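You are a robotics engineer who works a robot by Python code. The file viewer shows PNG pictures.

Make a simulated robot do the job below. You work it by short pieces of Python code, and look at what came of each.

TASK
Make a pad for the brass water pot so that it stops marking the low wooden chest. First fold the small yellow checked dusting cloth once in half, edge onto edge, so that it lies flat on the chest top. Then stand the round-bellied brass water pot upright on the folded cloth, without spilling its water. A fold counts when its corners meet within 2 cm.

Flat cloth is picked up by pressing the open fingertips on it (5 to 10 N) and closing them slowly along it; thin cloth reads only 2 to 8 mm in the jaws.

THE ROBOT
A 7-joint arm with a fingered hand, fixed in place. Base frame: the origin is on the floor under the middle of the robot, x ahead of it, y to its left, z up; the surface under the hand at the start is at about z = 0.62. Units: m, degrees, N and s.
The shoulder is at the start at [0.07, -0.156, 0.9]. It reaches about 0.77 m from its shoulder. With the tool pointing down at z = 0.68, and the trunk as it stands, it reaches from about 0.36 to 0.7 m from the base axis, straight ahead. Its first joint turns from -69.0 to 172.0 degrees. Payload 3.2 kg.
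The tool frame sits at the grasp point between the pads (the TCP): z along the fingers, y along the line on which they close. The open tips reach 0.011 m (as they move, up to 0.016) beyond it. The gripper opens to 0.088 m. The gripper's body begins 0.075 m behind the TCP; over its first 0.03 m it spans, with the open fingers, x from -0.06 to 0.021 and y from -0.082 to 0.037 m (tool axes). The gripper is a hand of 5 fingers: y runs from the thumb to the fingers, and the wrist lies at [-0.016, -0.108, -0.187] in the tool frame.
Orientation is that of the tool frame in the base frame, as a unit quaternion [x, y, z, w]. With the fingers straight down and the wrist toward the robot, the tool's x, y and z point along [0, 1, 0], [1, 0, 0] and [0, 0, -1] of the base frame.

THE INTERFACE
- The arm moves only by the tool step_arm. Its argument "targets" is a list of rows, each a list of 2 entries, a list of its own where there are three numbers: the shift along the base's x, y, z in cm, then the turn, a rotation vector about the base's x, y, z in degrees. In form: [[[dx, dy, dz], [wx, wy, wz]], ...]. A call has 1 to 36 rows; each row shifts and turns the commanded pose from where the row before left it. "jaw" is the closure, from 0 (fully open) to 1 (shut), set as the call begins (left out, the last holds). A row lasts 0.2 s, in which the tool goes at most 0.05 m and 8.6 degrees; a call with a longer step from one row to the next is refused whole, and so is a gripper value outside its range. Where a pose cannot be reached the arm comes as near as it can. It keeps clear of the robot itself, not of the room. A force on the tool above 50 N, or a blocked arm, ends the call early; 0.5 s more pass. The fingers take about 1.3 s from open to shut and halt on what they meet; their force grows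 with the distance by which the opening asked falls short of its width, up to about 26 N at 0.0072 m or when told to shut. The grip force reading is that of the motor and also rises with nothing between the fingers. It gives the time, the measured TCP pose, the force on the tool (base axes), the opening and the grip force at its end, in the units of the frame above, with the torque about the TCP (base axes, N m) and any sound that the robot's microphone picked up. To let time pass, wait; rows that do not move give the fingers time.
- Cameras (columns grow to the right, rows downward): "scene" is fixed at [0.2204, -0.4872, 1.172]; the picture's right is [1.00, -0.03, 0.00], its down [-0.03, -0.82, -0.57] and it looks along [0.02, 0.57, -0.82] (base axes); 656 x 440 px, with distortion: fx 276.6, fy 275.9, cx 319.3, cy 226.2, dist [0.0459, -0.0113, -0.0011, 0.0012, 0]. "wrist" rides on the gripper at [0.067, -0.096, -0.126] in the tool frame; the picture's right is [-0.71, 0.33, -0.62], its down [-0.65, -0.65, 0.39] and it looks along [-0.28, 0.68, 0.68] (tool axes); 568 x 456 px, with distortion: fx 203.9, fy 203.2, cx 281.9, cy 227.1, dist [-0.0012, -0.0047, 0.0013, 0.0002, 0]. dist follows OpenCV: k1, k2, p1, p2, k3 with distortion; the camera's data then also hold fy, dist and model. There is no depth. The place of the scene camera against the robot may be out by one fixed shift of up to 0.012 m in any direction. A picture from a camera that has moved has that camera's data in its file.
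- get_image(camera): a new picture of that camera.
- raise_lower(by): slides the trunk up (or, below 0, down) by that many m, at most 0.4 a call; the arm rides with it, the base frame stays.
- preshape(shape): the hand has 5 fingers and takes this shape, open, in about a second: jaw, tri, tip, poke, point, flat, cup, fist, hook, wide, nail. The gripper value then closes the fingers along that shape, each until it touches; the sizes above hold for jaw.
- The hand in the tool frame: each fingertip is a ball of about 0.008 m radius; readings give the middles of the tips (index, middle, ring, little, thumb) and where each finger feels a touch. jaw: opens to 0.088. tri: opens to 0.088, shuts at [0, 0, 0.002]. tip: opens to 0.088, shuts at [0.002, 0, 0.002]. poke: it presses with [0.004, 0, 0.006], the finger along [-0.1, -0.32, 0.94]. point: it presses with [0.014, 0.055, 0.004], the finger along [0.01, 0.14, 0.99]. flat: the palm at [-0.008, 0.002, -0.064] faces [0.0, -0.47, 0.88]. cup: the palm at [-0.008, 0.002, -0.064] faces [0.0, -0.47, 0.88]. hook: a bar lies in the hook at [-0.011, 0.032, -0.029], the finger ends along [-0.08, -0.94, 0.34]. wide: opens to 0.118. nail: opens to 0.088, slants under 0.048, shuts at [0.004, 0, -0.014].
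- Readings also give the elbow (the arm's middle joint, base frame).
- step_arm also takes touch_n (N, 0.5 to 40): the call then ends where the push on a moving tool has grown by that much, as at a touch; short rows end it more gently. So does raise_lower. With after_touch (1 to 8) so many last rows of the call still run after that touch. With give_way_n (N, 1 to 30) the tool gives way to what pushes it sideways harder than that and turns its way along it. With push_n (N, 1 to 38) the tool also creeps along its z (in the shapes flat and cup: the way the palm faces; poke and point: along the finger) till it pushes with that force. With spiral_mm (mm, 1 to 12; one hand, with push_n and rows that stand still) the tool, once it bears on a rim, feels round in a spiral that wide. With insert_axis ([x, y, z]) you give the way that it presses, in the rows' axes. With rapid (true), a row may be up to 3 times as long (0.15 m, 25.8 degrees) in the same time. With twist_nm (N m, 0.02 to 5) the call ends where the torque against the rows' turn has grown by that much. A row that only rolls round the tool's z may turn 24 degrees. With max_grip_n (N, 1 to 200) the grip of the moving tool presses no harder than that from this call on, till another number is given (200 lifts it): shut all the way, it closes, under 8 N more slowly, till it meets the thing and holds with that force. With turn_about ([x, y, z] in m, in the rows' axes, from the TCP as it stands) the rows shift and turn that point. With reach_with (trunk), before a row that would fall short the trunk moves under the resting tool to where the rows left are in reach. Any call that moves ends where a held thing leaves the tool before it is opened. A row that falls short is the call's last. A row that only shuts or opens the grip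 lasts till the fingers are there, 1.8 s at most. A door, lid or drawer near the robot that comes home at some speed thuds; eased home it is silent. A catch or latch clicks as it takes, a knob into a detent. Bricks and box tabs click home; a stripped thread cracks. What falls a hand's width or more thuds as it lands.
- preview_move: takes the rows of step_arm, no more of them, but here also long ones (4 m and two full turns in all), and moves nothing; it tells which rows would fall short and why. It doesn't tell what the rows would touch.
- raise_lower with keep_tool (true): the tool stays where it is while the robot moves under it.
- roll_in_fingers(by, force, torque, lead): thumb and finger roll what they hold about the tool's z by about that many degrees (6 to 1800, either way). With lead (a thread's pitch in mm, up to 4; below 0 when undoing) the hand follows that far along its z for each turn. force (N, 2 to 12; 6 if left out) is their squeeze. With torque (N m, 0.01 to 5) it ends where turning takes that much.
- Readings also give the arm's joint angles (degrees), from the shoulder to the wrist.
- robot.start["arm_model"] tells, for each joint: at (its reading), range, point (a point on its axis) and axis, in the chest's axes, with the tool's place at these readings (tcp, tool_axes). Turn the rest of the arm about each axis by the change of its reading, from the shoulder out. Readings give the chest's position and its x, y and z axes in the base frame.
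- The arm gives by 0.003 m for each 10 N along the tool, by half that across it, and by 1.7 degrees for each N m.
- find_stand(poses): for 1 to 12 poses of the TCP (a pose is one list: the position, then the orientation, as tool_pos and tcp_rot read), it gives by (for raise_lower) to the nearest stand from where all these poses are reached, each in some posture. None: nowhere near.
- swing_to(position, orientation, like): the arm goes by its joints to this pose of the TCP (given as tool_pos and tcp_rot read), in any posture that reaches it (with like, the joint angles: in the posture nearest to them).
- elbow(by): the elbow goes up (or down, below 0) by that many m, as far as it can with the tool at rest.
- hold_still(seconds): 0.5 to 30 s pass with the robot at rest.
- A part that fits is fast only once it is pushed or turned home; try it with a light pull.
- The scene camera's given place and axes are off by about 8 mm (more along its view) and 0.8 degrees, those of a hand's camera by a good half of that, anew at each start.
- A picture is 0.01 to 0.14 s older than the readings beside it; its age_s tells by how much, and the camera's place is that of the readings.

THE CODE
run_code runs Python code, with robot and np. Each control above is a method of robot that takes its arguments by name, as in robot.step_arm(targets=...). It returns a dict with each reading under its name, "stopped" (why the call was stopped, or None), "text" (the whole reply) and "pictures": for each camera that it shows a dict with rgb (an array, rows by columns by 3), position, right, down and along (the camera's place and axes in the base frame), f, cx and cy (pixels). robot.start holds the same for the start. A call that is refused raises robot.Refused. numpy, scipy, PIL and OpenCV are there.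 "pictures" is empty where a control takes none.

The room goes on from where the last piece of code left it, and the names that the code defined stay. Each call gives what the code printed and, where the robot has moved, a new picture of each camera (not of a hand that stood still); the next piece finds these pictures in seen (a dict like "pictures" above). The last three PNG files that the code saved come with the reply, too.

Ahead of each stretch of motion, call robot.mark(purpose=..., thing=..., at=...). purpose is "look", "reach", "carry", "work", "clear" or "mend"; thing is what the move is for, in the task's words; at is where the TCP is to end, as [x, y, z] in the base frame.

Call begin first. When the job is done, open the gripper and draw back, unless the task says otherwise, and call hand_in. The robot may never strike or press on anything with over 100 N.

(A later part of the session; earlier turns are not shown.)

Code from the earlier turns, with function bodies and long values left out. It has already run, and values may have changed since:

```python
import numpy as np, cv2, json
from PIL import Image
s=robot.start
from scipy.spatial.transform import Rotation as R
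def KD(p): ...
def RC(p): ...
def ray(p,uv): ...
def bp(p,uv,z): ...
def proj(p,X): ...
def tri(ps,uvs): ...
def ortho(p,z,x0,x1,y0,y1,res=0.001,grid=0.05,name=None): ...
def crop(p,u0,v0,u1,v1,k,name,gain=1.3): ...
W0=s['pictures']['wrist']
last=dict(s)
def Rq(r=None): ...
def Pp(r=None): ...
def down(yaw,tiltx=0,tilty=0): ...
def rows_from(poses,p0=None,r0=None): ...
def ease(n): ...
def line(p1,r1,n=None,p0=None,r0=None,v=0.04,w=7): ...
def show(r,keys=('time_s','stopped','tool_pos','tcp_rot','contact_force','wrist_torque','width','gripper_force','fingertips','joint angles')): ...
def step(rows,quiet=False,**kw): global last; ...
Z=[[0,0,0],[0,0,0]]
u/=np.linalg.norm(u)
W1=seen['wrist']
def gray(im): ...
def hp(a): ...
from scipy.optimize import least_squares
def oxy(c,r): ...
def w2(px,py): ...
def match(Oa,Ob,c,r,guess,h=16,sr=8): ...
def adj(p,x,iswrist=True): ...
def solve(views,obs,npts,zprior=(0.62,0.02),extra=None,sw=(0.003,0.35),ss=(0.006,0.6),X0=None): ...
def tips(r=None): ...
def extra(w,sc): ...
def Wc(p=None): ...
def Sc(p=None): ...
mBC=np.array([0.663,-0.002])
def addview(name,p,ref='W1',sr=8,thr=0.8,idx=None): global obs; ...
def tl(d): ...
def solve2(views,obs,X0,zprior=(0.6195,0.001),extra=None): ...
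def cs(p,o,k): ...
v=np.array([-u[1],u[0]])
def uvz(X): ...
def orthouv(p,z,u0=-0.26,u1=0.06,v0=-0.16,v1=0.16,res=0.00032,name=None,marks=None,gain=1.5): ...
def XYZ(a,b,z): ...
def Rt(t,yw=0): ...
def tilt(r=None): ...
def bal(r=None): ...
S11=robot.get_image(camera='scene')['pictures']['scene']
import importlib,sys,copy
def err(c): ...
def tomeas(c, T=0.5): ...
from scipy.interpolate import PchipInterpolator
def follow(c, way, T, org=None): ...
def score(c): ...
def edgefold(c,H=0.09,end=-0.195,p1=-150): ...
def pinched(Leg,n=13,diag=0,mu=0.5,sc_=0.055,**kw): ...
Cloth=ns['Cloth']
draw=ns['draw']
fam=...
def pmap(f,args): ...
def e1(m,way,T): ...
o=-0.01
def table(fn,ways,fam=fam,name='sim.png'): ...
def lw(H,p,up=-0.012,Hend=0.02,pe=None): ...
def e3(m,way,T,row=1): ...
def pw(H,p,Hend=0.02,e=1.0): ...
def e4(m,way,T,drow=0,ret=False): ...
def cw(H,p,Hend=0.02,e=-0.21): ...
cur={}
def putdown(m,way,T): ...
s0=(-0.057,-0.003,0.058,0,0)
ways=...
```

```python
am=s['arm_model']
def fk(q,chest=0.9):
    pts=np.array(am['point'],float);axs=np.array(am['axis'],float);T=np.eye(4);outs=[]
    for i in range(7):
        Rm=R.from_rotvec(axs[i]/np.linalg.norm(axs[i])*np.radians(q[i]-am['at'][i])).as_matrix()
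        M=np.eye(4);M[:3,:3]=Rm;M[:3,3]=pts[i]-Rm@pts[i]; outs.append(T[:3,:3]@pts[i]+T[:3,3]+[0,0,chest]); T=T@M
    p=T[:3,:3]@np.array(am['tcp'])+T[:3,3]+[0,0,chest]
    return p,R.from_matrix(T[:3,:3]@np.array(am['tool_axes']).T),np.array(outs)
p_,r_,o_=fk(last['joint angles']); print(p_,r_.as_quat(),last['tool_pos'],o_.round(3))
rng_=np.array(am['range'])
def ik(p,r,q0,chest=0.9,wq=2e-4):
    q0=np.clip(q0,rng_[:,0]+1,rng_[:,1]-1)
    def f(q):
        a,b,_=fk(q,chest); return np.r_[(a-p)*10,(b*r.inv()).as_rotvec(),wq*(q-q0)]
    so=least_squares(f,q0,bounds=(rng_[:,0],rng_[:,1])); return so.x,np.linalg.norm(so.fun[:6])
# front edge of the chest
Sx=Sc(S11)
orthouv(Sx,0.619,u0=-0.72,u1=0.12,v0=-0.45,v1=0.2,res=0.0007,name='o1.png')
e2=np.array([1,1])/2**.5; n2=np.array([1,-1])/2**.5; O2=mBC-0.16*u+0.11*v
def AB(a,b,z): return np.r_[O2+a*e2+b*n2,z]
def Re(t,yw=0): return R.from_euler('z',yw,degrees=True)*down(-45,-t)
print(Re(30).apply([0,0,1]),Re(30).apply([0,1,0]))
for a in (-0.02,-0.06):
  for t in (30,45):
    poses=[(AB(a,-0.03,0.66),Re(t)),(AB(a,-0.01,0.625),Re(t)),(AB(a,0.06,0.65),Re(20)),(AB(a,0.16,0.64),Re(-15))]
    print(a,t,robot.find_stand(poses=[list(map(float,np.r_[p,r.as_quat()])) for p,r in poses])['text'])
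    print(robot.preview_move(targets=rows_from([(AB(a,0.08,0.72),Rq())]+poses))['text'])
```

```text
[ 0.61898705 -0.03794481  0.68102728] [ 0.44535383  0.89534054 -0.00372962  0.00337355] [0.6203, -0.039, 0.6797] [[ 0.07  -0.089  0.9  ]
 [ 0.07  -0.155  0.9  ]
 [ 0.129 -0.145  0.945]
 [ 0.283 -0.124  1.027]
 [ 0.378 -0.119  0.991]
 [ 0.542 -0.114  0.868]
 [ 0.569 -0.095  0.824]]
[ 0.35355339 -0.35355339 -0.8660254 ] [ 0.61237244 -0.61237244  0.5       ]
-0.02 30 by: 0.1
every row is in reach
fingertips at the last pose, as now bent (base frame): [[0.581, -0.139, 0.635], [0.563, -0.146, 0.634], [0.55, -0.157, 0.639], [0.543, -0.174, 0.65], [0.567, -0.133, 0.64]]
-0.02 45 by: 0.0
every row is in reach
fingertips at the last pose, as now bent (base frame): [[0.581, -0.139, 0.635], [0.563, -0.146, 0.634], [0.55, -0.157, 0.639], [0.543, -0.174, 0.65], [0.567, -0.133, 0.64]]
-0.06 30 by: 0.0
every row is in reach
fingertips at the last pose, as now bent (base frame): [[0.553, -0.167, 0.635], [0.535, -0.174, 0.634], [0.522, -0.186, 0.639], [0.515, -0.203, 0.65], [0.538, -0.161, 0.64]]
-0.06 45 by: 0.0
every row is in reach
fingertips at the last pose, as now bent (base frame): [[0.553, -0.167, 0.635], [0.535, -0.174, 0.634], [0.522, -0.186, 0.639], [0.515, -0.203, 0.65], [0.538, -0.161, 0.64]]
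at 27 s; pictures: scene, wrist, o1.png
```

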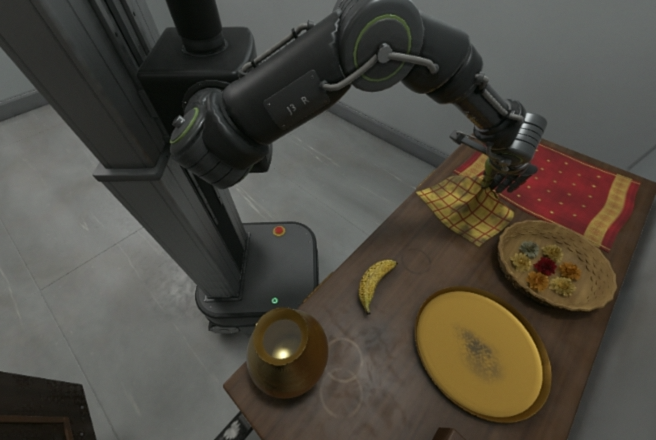

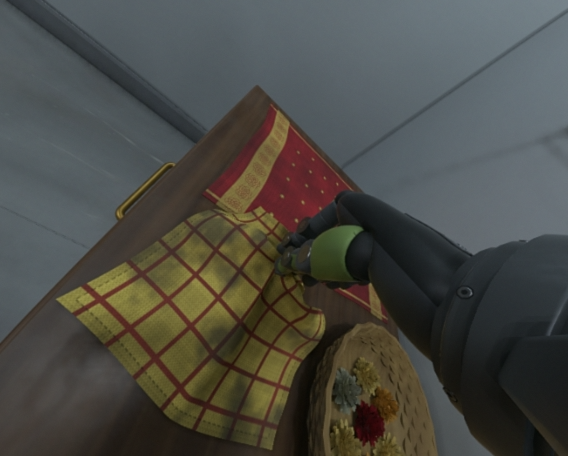

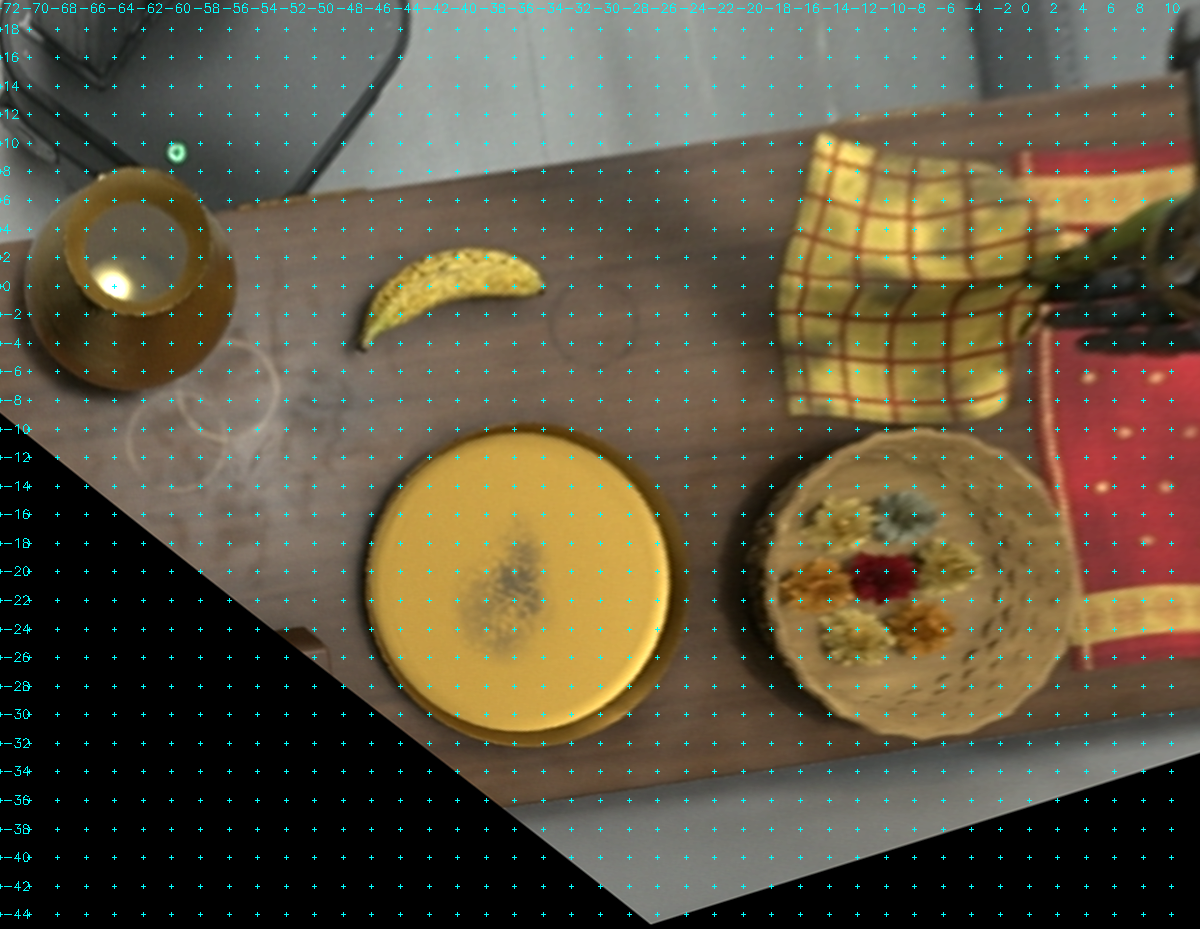

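```python
def lab_(c):
    k=c.corners(); d=lambda a,b:np.linalg.norm(k[a]-k[b])*100
    return f"{d('A','C'):.0f} {d('B','D'):.0f} h{c.x[:,2].max()*100:.1f}"
def rel(m,way,T,spread):
    c=copy.deepcopy(cur[fam.index(m)]); n=c.n;h=c.h
    if way: follow(c,way,T)
    if spread:
        i=c.pin[1]//n; j=n//2; ids=np.array([(i+1)*n+j,(i-1)*n+j,(i-1)*n+j-1]); p0=c.x[ids].copy(); cen=c.x[c.pin[1]].copy(); cen[2]=0; c.pin=ids
        p1=cen+np.array([[-h,0,0],[h,0,0],[h,-h,0]]); c.run(0.4,lambda t:p0+(p1-p0)*t)
    c.run(0.5); l1=lab_(c); im1=draw(c.x,c.T,size=130,sc=420,cen=(-0.09,0.0,0),views=((0,70),),label=l1)
    j=n//2+1; i=n-3; c.pin=np.array([i*n+j,i*n+j-2,i*n+j+2,(i+1)*n+j]); p=c.x[c.pin].copy(); o_=p.mean(0)
    p1=p.copy();p1[:,2]=0; c.run(0.1,lambda t:p+(p1-p)*t); o_[2]=0
    follow(c,[(*o_,0,0),(o_[0]-0.05,o_[1]+0.015,0,0,4),(o_[0]-0.09,o_[1]+0.04,0,0,10)],1.2); c.run(0.3)
    return l1+' > '+lab_(c),np.hstack([im1,draw(c.x,c.T,size=130,sc=420,cen=(-0.18,0.03,0),views=((0,70),),label=lab_(c))])
ways={'drop':(None,0,False),'down spread':([s0,(-0.05,-0.003,0.014,0,0)],0.8,True),'fwd2 drop3':([s0,(-0.075,-0.003,0.035,0,0)],0.6,False),'fwd2 spread':([s0,(-0.072,-0.003,0.035,0,0),(-0.07,-0.003,0.014,0,0)],0.9,True),'fwd4 back spread':([s0,(-0.095,-0.003,0.035,0,0),(-0.095,-0.003,0.016,0,0),(-0.07,-0.003,0.014,0,0)],1.4,True),'up drop':([s0,(-0.08,-0.003,0.085,0,0)],0.7,False)}
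table(rel,ways)
```

```text
drop ['22 24 h3.7 > 25 27 h2.0', '23 25 h5.6 > 29 29 h0.0', '23 25 h4.9 > 29 29 h0.0', '25 25 h5.4 > 29 29 h0.0', '20 24 h5.5 > 24 28 h2.4']
down spread ['23 24 h2.7 > 26 26 h2.6', '23 25 h3.0 > 27 28 h1.3', '21 26 h2.9 > 25 26 h1.7', '26 28 h1.7 > 26 27 h1.7', '23 22 h3.1 > 24 23 h2.8']
fwd2 drop3 ['22 24 h4.3 > 28 27 h2.5', '23 25 h2.8 > 29 28 h0.0', '23 24 h3.6 > 29 29 h0.0', '26 25 h3.8 > 29 29 h0.0', '21 24 h5.0 > 23 24 h4.0']
fwd2 spread ['24 23 h2.5 > 25 25 h2.9', '25 25 h2.6 > 29 28 h0.0', '24 26 h1.9 > 28 28 h1.3', '25 25 h2.0 > 26 25 h2.0', '18 20 h4.0 > 19 22 h2.9']
fwd4 back spread ['25 23 h2.2 > 26 25 h2.0', '23 24 h2.3 > 29 29 h0.0', '24 24 h1.1 > 24 24 h1.0', '26 26 h1.7 > 26 26 h1.5', '20 24 h2.8 > 21 24 h2.8']
up drop ['19 18 h3.5 > 22 24 h2.5', '20 20 h4.7 > 26 26 h2.0', '19 18 h4.2 > 24 29 h0.6', '24 21 h3.4 > 29 26 h0.3', '19 18 h6.6 > 25 25 h3.8']
92
at 27 s; pictures: sim.png
```

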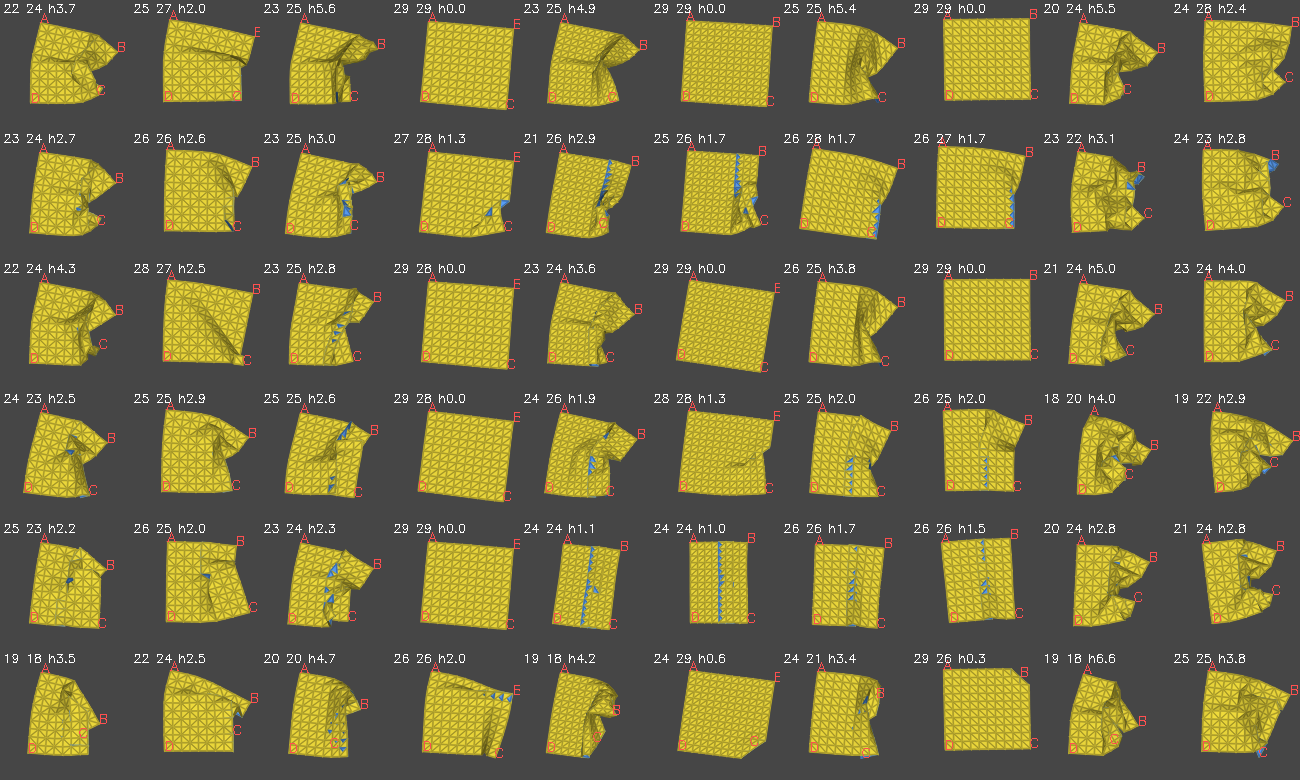

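```python
tg=XYZ(-0.066,-0.003,0.666)
robot.mark(purpose='mend',thing='yellow checked dusting cloth',at=[float(x) for x in tg])
r=step(rows_from(line(tg,Rq(),n=3)),quiet=True)
r=step([Z,Z,Z],jaw=0.35)
W12=robot.get_image(camera='wrist')['pictures']['wrist']
crop(W12,120,140,400,420,3.5,'c.png',1.7)
S12=robot.get_image(camera='scene')['pictures']['scene']
crop(S12,405,145,535,255,8,'c2.png',1.6)
```

```text
stopped: None
time_s: 29.8
tool_pos: [0.6106, -0.0439, 0.6666]
tcp_rot: [0.445, 0.895, -0.003, 0.001]
contact_force: [-0.2, -0.1, 0.1]
mean force: [-0.17, 0.03, -0.11]
wrist_torque: [0.01, 0.04, -0.01]
width: 0.0617
gripper_force: 0.1
shape: jaw
fingertips: [[0.0076, 0.0361, 0.0032], [-0.009, 0.0359, 0.0039], [-0.0276, 0.0364, 0.0015], [-0.044, 0.0347, -0.0149], [0.0006, -0.0375, 0.0027]]
joint angles: [127.2, -5.0, 1.1, 76.9, 51.1, -26.4, -74.0]
elbow: [0.2864, -0.1321, 1.0262]
joints allow a turn about the tool's z of: [20.0, -40.0]
trunk travel left (down, up): [-0.525, 0.315]
chest position: [0.0001, -0.0002, 0.9]
chest axes: [[1.0, 0.0, -0.0011], [0.0, 1.0, 0.0007], [0.0011, -0.0007, 1.0]]
at 30 s; pictures: scene, wrist, c.png, c2.png
```

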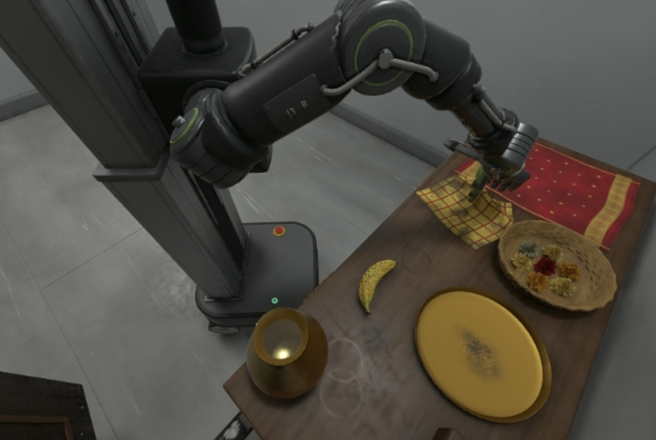

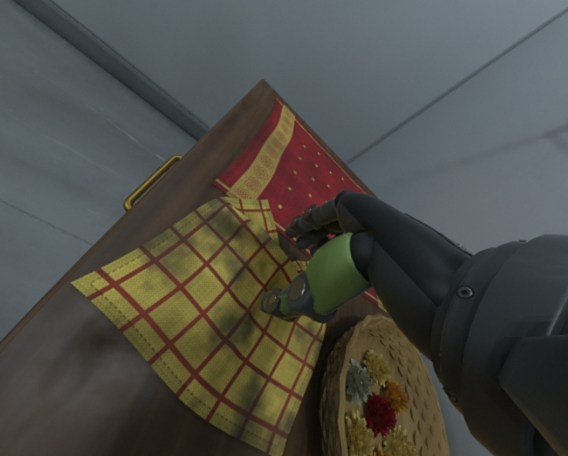

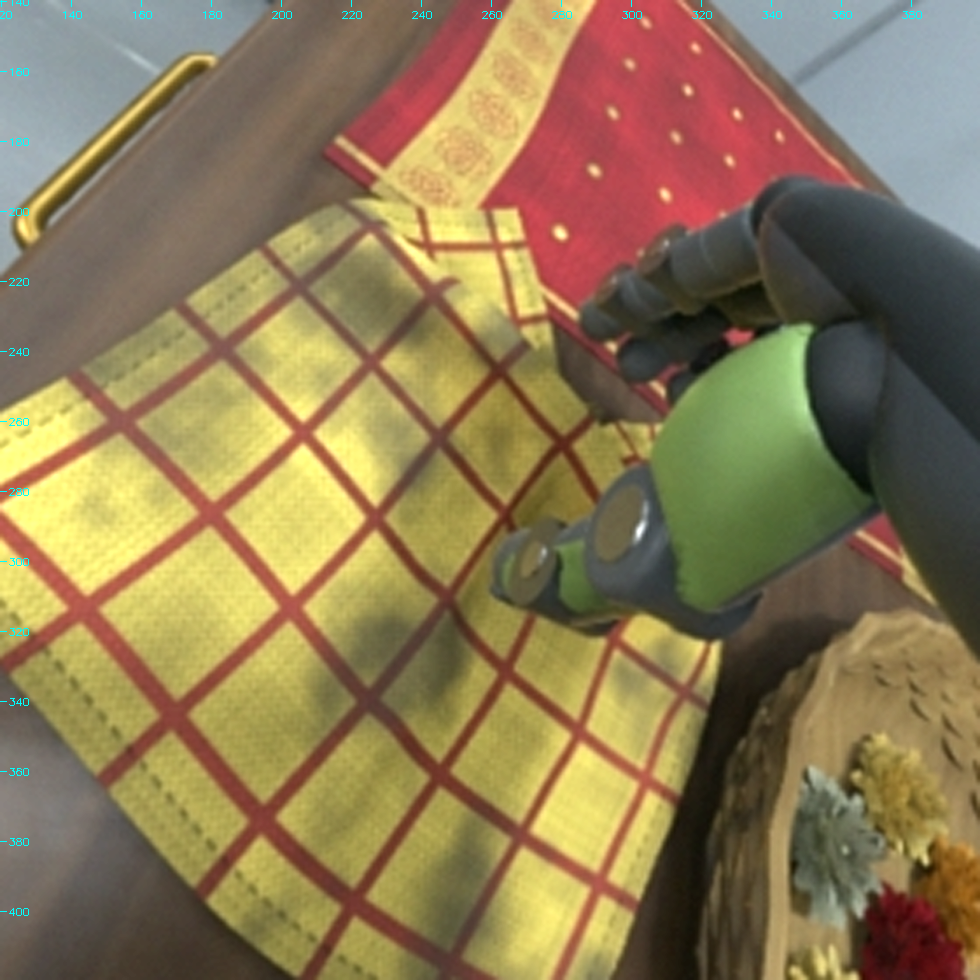

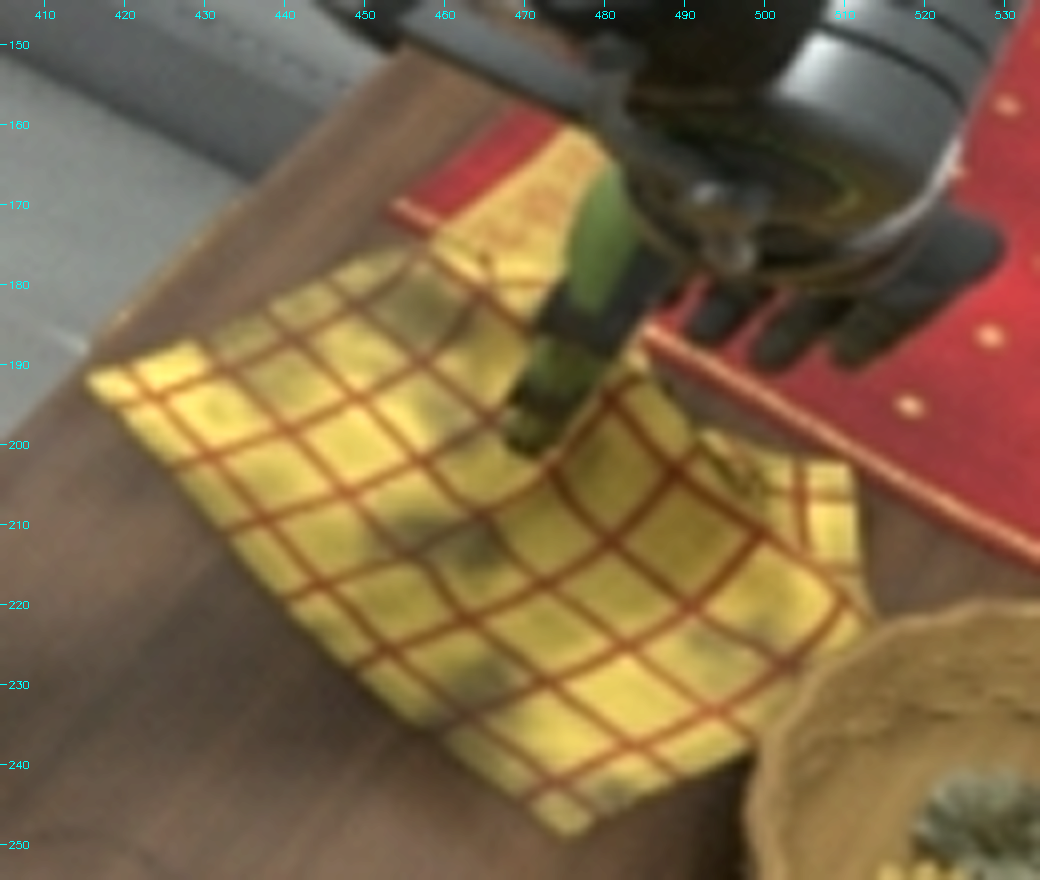

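```python
def abz(X): X=np.array(X,float).reshape(-1,3); return np.c_[(X[:,:2]-O2)@e2,(X[:,:2]-O2)@n2,X[:,2]]
def orthoab(p,z,a0=-0.2,a1=0.2,b0=-0.08,b1=0.26,res=0.00036,name=None,marks=None,gain=1.5):
    As=np.arange(a0,a1,res); Bs=np.arange(b0,b1,res)
    AA,BB=np.meshgrid(As,Bs)
    XY=O2+AA[...,None]*e2+BB[...,None]*n2
    P=np.concatenate([XY,np.full(AA.shape+(1,),z)],-1).reshape(-1,3)
    c=(P-p['position'])@RC(p)
    q=proj(p,P); q[(c[:,2]<0.02)|(np.hypot(c[:,0],c[:,1])>2.2*c[:,2])]=-10
    q=q.reshape(AA.shape+(2,)).astype(np.float32)
    im=cv2.remap(p['rgb'],q[...,0],q[...,1],cv2.INTER_CUBIC)
    im=np.clip(im.astype(float)*gain,0,255).astype(np.uint8); g_=0.02
    for a in np.arange(np.ceil(a0/g_-1e-6)*g_,a1,g_):
        c_=int(round((a-a0)/res)); cv2.putText(im,f'{a*100:.0f}',(c_-8,12),0,0.42,(0,255,255),1)
        for b in np.arange(np.ceil(b0/g_-1e-6)*g_,b1,g_): cv2.drawMarker(im,(c_,int(round((b-b0)/res))),(0,255,255),cv2.MARKER_CROSS,5,1)
    for b in np.arange(np.ceil(b0/g_-1e-6)*g_,b1,g_): cv2.putText(im,f'{b*100:.0f}',(2,int(round((b-b0)/res))+4),0,0.42,(0,255,255),1)
    if marks is not None:
        for t in abz(marks): cv2.circle(im,(int((t[0]-a0)/res),int((t[1]-b0)/res)),5,(255,255,255),2)
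    if name: Image.fromarray(im).save(name)
    return im
orthoab(Wc(W12),0.62,name='o1.png',marks=tips());orthoab(Sc(S12),0.62,name='o2.png')
for k,(a,b) in {'l3c5':((672,470),None),'l3c4':((610,402),(563,445)),'l4c4':((553,472),(508,515)),'l5c4':((487,518),(449,598)),'l6c4':((416,561),(369,699)),'l3c7':((840,600),(706,647))}.items():
    if b: print(k,abz(tri([Sc(S12),Wc(W12)],[cs(a,(405,145),8),cs(b,(120,140),3.5)])[0]).round(4))
print('handle',abz(tri([Wc(W0),Wc(W1)],[(32.5,130.5),(159.5,180)])[0]),abz(tri([Wc(W0),Wc(W1)],[(30.5,172),(111.5,226)])[0]))
q=np.array(last['joint angles'])
for nm,p,r_ in (('drag0',AB(0.0,0.108,0.632),down(-60)),('drag1',AB(-0.10,0.073,0.632),down(-45)),('g45',AB(-0.03,0,0.63),Re(45)),('g55',AB(-0.03,0,0.63),Re(55)),('g55out',AB(-0.03,-0.04,0.63),Re(55)),('g70',AB(-0.03,0,0.63),Re(70)),('mid',AB(-0.03,0.06,0.65),Re(25)),('end',AB(-0.03,0.16,0.64),Re(-15))):
    for ch in (0.9,1.0):
        qq,e=ik(p,r_,q,ch); print(nm,ch,qq.round(0),round(e,4))
        if ch==0.9: q=qq
```

```text
l3c4 [[0.0857 0.1333 0.6449]]
l4c4 [[0.0676 0.1328 0.627 ]]
l5c4 [[0.0421 0.1262 0.6219]]
l6c4 [[0.0152 0.1175 0.6179]]
l3c7 [[0.0611 0.2122 0.6362]]
handle [[ 0.2582749  -0.0359712   0.48574441]] [[ 0.13010058 -0.03018016  0.50949608]]
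drag0 0.9 [126.  -8.  20.  86. 115.  55. -56.] 0.0003
drag0 1.0 [109. -12.  15.  75. 110.  49. -48.] 0.0
drag1 0.9 [145.  -3.  16. 123.  89.  38. -38.] 0.0003
drag1 1.0 [123.  -6.  13. 113.  72.  39. -20.] 0.0002
g45 0.9 [109. -23.  34.  99.  75. 104. -16.] 0.0004
g45 1.0 [ 83. -23.  26.  79.  63. 106. -16.] 0.0002
g55 0.9 [100. -23.  32.  94.  68. 115. -16.] 0.0171
g55 1.0 [ 73. -23.  24.  68.  54. 115. -20.] 0.0032
g55out 0.9 [102. -23.  38.  98.  69. 115. -15.] 0.1275
g55out 1.0 [ 76. -23.  30.  76.  55. 115. -18.] 0.128
g70 0.9 [100. -23.  30.  96.  64. 115. -15.] 0.2568
g70 1.0 [ 71. -23.  21.  67.  50. 115. -20.] 0.2334
mid 0.9 [118.   5.  41. 109.  66.  89. -31.] 0.0002
mid 1.0 [101.  -2.  34.  96.  59.  86. -24.] 0.0001
end 0.9 [111.  34.  51.  85.  87.  66. -85.] 0.0003
end 1.0 [ 98.  29.  48.  77.  82.  56. -80.] 0.0
at 30 s; pictures: o1.png, o2.png
```

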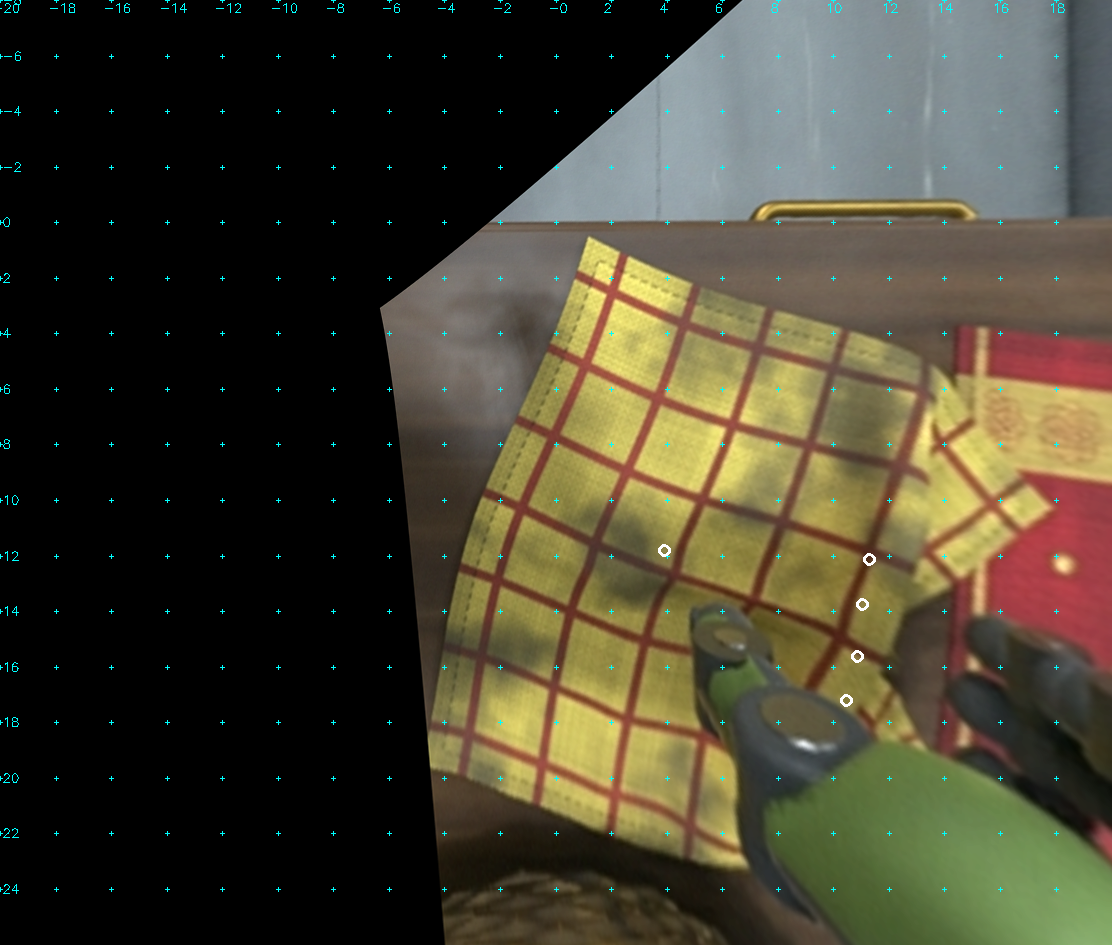

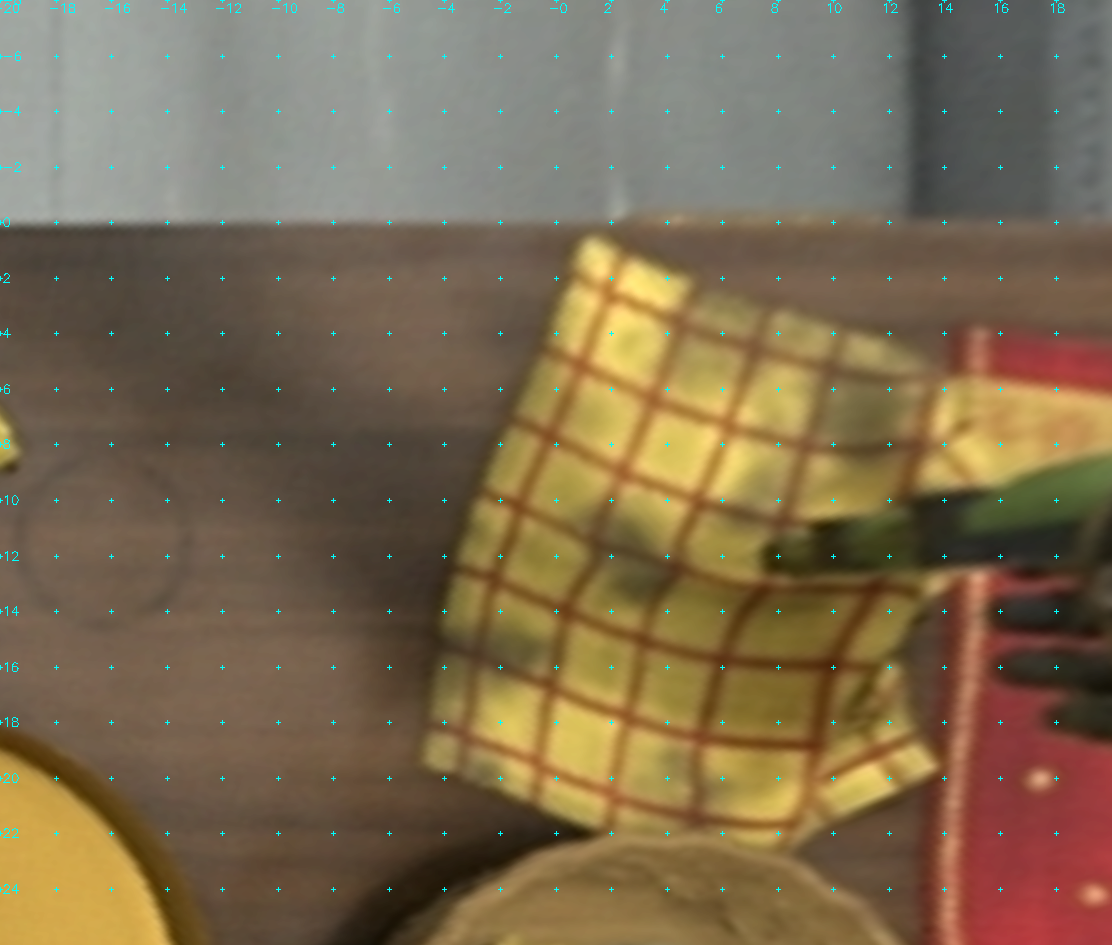

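```python
from scipy.interpolate import CubicSpline
from scipy.spatial.transform import Slerp, RotationSpline
def path(keys,v=0.035,w=7.0,n=None,start=None):
    P=[Pp() if start is None else start[0]]+[np.array(k[0],float) for k in keys]; Rs=[Rq() if start is None else start[1]]+[k[1] for k in keys]
    d=[max(np.linalg.norm(P[i+1]-P[i])/v,np.degrees((Rs[i+1]*Rs[i].inv()).magnitude())/w,1e-3) for i in range(len(keys))]
    t=np.r_[0,np.cumsum(d)]; I=PchipInterpolator(t,np.array(P)); 
    rv=np.array([(q*Rs[0].inv()).as_rotvec() for q in Rs]); J=PchipInterpolator(t,rv)
    for n_ in ([n] if n else range(int(np.ceil(t[-1]))+1,80)):
        k=np.arange(n_)+0.5; sp=np.minimum(1,np.minimum(k,n_-k)/2.0); tt=np.cumsum(sp)/sp.sum()*t[-1]
        out=[(I(x),R.from_rotvec(J(x))*Rs[0]) for x in tt]
        rw=np.array(rows_from(out,P[0],Rs[0]))
        if np.linalg.norm(rw[:,0],axis=1).max()<=min(4.9,v*125) and np.linalg.norm(rw[:,1],axis=1).max()<=min(8.5,w*1.2): break
    return out
keys=[(AB(0.065,0.122,0.69),down(15)),(AB(0.015,0.114,0.675),down(-40)),(AB(0.006,0.113,0.64),down(-62,0.3))]
P=path(keys); rows=rows_from(P); print(len(rows))
pv=robot.preview_move(targets=rows+rows_from([(AB(0.006,0.113,0.632),down(-62)),(AB(-0.097,0.072,0.632),down(-45))],*P[-1])); print(pv['text'])
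if pv['text'].startswith('every row'):
    robot.mark(purpose='mend',thing='yellow checked dusting cloth',at=[float(x) for x in AB(0.006,0.113,0.632)])
    r=step(rows,jaw=0.15,quiet=True); print(r['stopped'],r['tool_pos'],r['joint angles'])
    r=step([Z]*7,push_n=5)
    print(abz(tips()).round(4))
    def bal2(r=None):
        r=r or last; F=Rq(r).inv().apply(r['contact_force']);T=Rq(r).inv().apply(r['wrist_torque'])
        return 'load centre tool x,y',round(float((0.011*F[0]-T[1])/F[2]),4),round(float((T[0]+0.011*F[1])/F[2]),4),F.round(1)
    print(bal2())
    W13=robot.get_image(camera='wrist')['pictures']['wrist'];orthoab(Wc(W13),0.62,name='o1.png',marks=tips())
```

```text
16
every row is in reach
fingertips at the last pose, as now bent (base frame): [[0.484, -0.149, 0.629], [0.472, -0.161, 0.627], [0.459, -0.175, 0.63], [0.447, -0.185, 0.646], [0.426, -0.102, 0.629]]
None [0.5554, -0.0857, 0.641] [127.3, -12.5, 16.2, 82.2, -55.8, -53.8, 119.8]
stopped: None
time_s: 36.9
tool_pos: [0.5562, -0.0854, 0.6318]
tcp_rot: [0.97, 0.241, 0.0, 0.002]
contact_force: [0.8, 1.0, 5.0]
mean force: [0.05, 0.52, 1.96]
wrist_torque: [-0.18, -0.03, 0.02]
width: 0.0742
gripper_force: 0.1
shape: jaw
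fingertips: [[0.0081, 0.0429, 0.0004], [-0.0096, 0.0444, 0.003], [-0.0272, 0.0455, 0.0007], [-0.045, 0.042, -0.018], [-0.0008, -0.0462, 0.0018]]
joint angles: [125.9, -13.3, 15.5, 81.4, -56.1, -53.2, 120.6]
elbow: [0.2805, -0.0923, 1.019]
joints allow a turn about the tool's z of: [50.0, -50.0]
trunk travel left (down, up): [-0.525, 0.315]
chest position: [0.0005, -0.0004, 0.8987]
chest axes: [[1.0, 0.0001, -0.0003], [-0.0001, 1.0, 0.0002], [0.0003, -0.0002, 1.0]]
[[ 0.0037  0.1581  0.6316]
 [-0.0137  0.1544  0.629 ]
 [-0.0308  0.1503  0.6313]
 [-0.0468  0.1416  0.65  ]
 [ 0.0214  0.0704  0.6298]]
('load centre tool x,y', -0.0141, 0.0357, array([ 1.2, -0.5, -5. ]))
at 37 s; pictures: scene, wrist, o1.png
```

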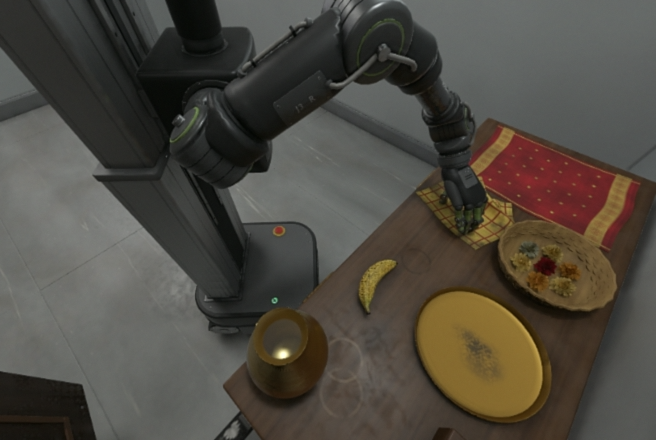

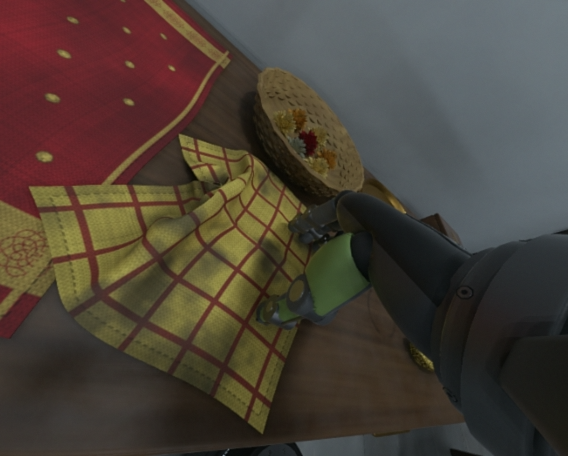

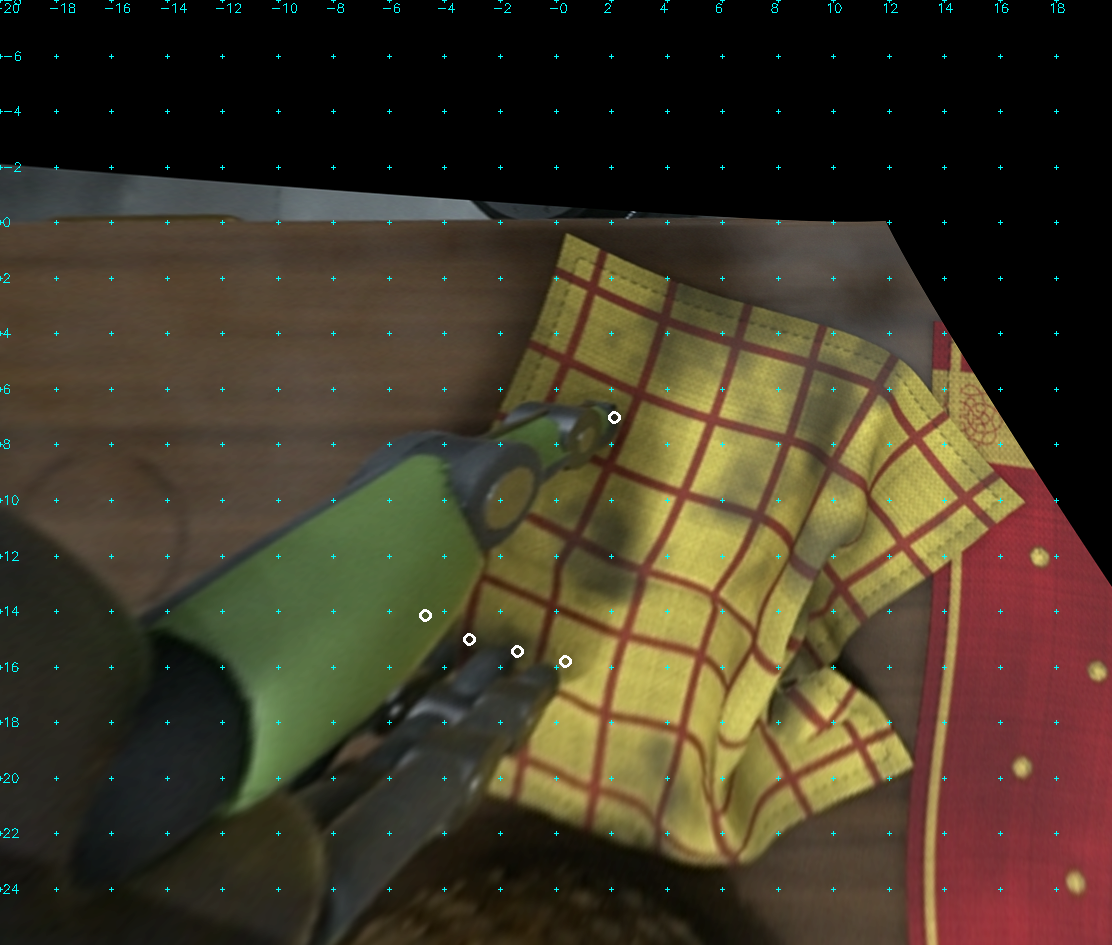

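```python
L13=dict(last)
robot.mark(purpose='mend',thing='yellow checked dusting cloth',at=[float(x) for x in AB(-0.097,0.072,0.632)])
z_=Pp()[2]
P=path([(AB(0.006,0.113,z_),down(-62,-0.1)),(AB(-0.045,0.089,z_),down(-53,-0.1))],v=0.008,w=1.5,start=(AB(0.006,0.113,z_),down(-62,0.3)))
rows=rows_from(P,AB(0.006,0.113,z_),down(-62,0.3)); print(len(rows))
r=step(rows,push_n=6)
print(abz(tips()).round(4),bal2())
W14=robot.get_image(camera='wrist')['pictures']['wrist'];orthoab(Wc(W14),0.62,name='o1.png',marks=tips())
```

```text
12
stopped: None
time_s: 39.7
tool_pos: [0.5031, -0.104, 0.632]
tcp_rot: [0.949, 0.316, 0.001, 0.002]
contact_force: [1.7, 1.4, 6.6]
wrist_torque: [0.02, 0.02, 0.04]
width: 0.0742
gripper_force: 0.0
shape: jaw
fingertips: [[0.0081, 0.0429, 0.0004], [-0.0091, 0.0443, 0.0025], [-0.0272, 0.0455, 0.0007], [-0.045, 0.042, -0.018], [-0.0008, -0.0462, 0.0018]]
joint angles: [138.3, -15.0, 13.9, 104.0, -63.0, -38.9, 126.7]
elbow: [0.2464, -0.0852, 1.0569]
joints allow a turn about the tool's z of: [110.0, -10.0]
trunk travel left (down, up): [-0.525, 0.315]
chest position: [0.0002, -0.0004, 0.8987]
chest axes: [[1.0, 0.0, 0.0], [0.0, 1.0, 0.0002], [0.0, -0.0002, 1.0]]
[[-0.0402  0.134   0.6318]
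 [-0.0575  0.1329  0.6297]
 [-0.0755  0.1315  0.6315]
 [-0.0927  0.1255  0.6502]
 [-0.0364  0.0445  0.63  ]] ('load centre tool x,y', -0.0043, -0.0041, array([ 2.2, -0.1, -6.6]))
at 40 s; pictures: scene, wrist, o1.png
```

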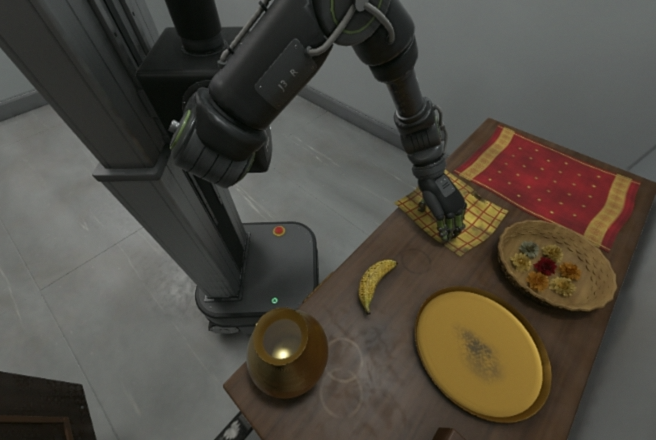

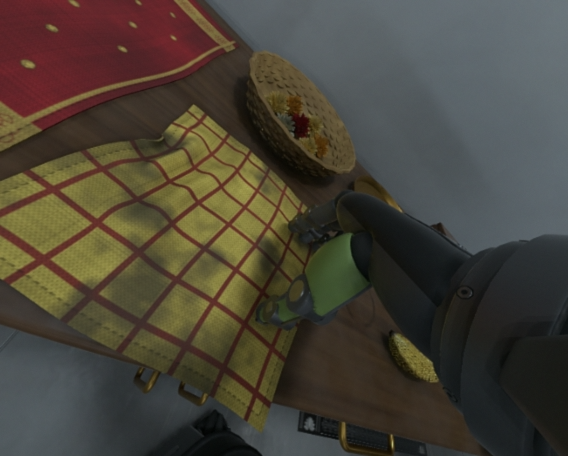

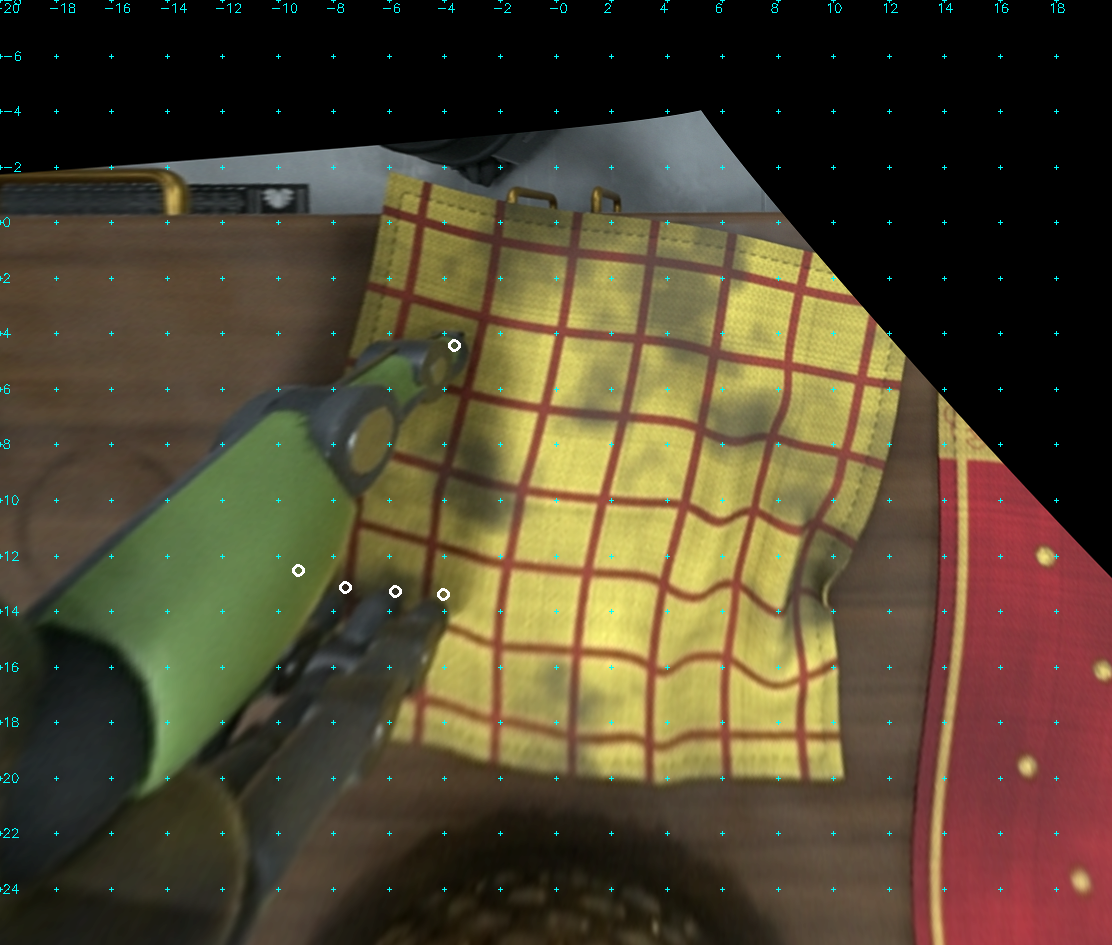

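```python
L14=dict(last)
st=(AB(-0.045,0.089,z_),down(-53,-0.1))
P=path([(AB(-0.094,0.071,z_),down(-43,-0.1))],v=0.008,w=1.5,start=st)
rows=rows_from(P,*st); print(len(rows))
r=step(rows,push_n=6)
print(abz(tips()).round(4),bal2())
W15=robot.get_image(camera='wrist')['pictures']['wrist'];orthoab(Wc(W15),0.62,name='o1.png',marks=tips())
S15=robot.get_image(camera='scene')['pictures']['scene'];orthoab(Sc(S15),0.62,name='o2.png');L15=dict(last)
```

```text
8
stopped: None
time_s: 41.7
tool_pos: [0.455, -0.1272, 0.6318]
tcp_rot: [0.917, 0.398, 0.002, 0.002]
contact_force: [1.3, 0.6, 5.5]
wrist_torque: [0.04, 0.07, -0.05]
width: 0.0738
gripper_force: 0.1
shape: jaw
fingertips: [[0.0081, 0.0429, 0.0004], [-0.0096, 0.0457, 0.0024], [-0.0272, 0.0455, 0.0007], [-0.045, 0.042, -0.018], [-0.0008, -0.0462, 0.0018]]
joint angles: [147.8, -17.0, 11.9, 122.3, -81.3, -25.7, 139.7]
elbow: [0.2224, -0.0793, 1.085]
joints allow a turn about the tool's z of: [140.0, 0.0]
trunk travel left (down, up): [-0.525, 0.315]
chest position: [0.0003, -0.0004, 0.899]
chest axes: [[1.0, 0.0, -0.0001], [0.0, 1.0, 0.0003], [0.0001, -0.0003, 1.0]]
[[-0.083   0.1154  0.6316]
 [-0.1006  0.1188  0.6296]
 [-0.1182  0.1191  0.6313]
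 [-0.1362  0.1161  0.6499]
 [-0.0949  0.0266  0.6298]] ('load centre tool x,y', -0.0061, -0.0154, array([ 1.3,  0.6, -5.5]))
at 42 s; pictures: scene, wrist, o1.png, o2.png
```

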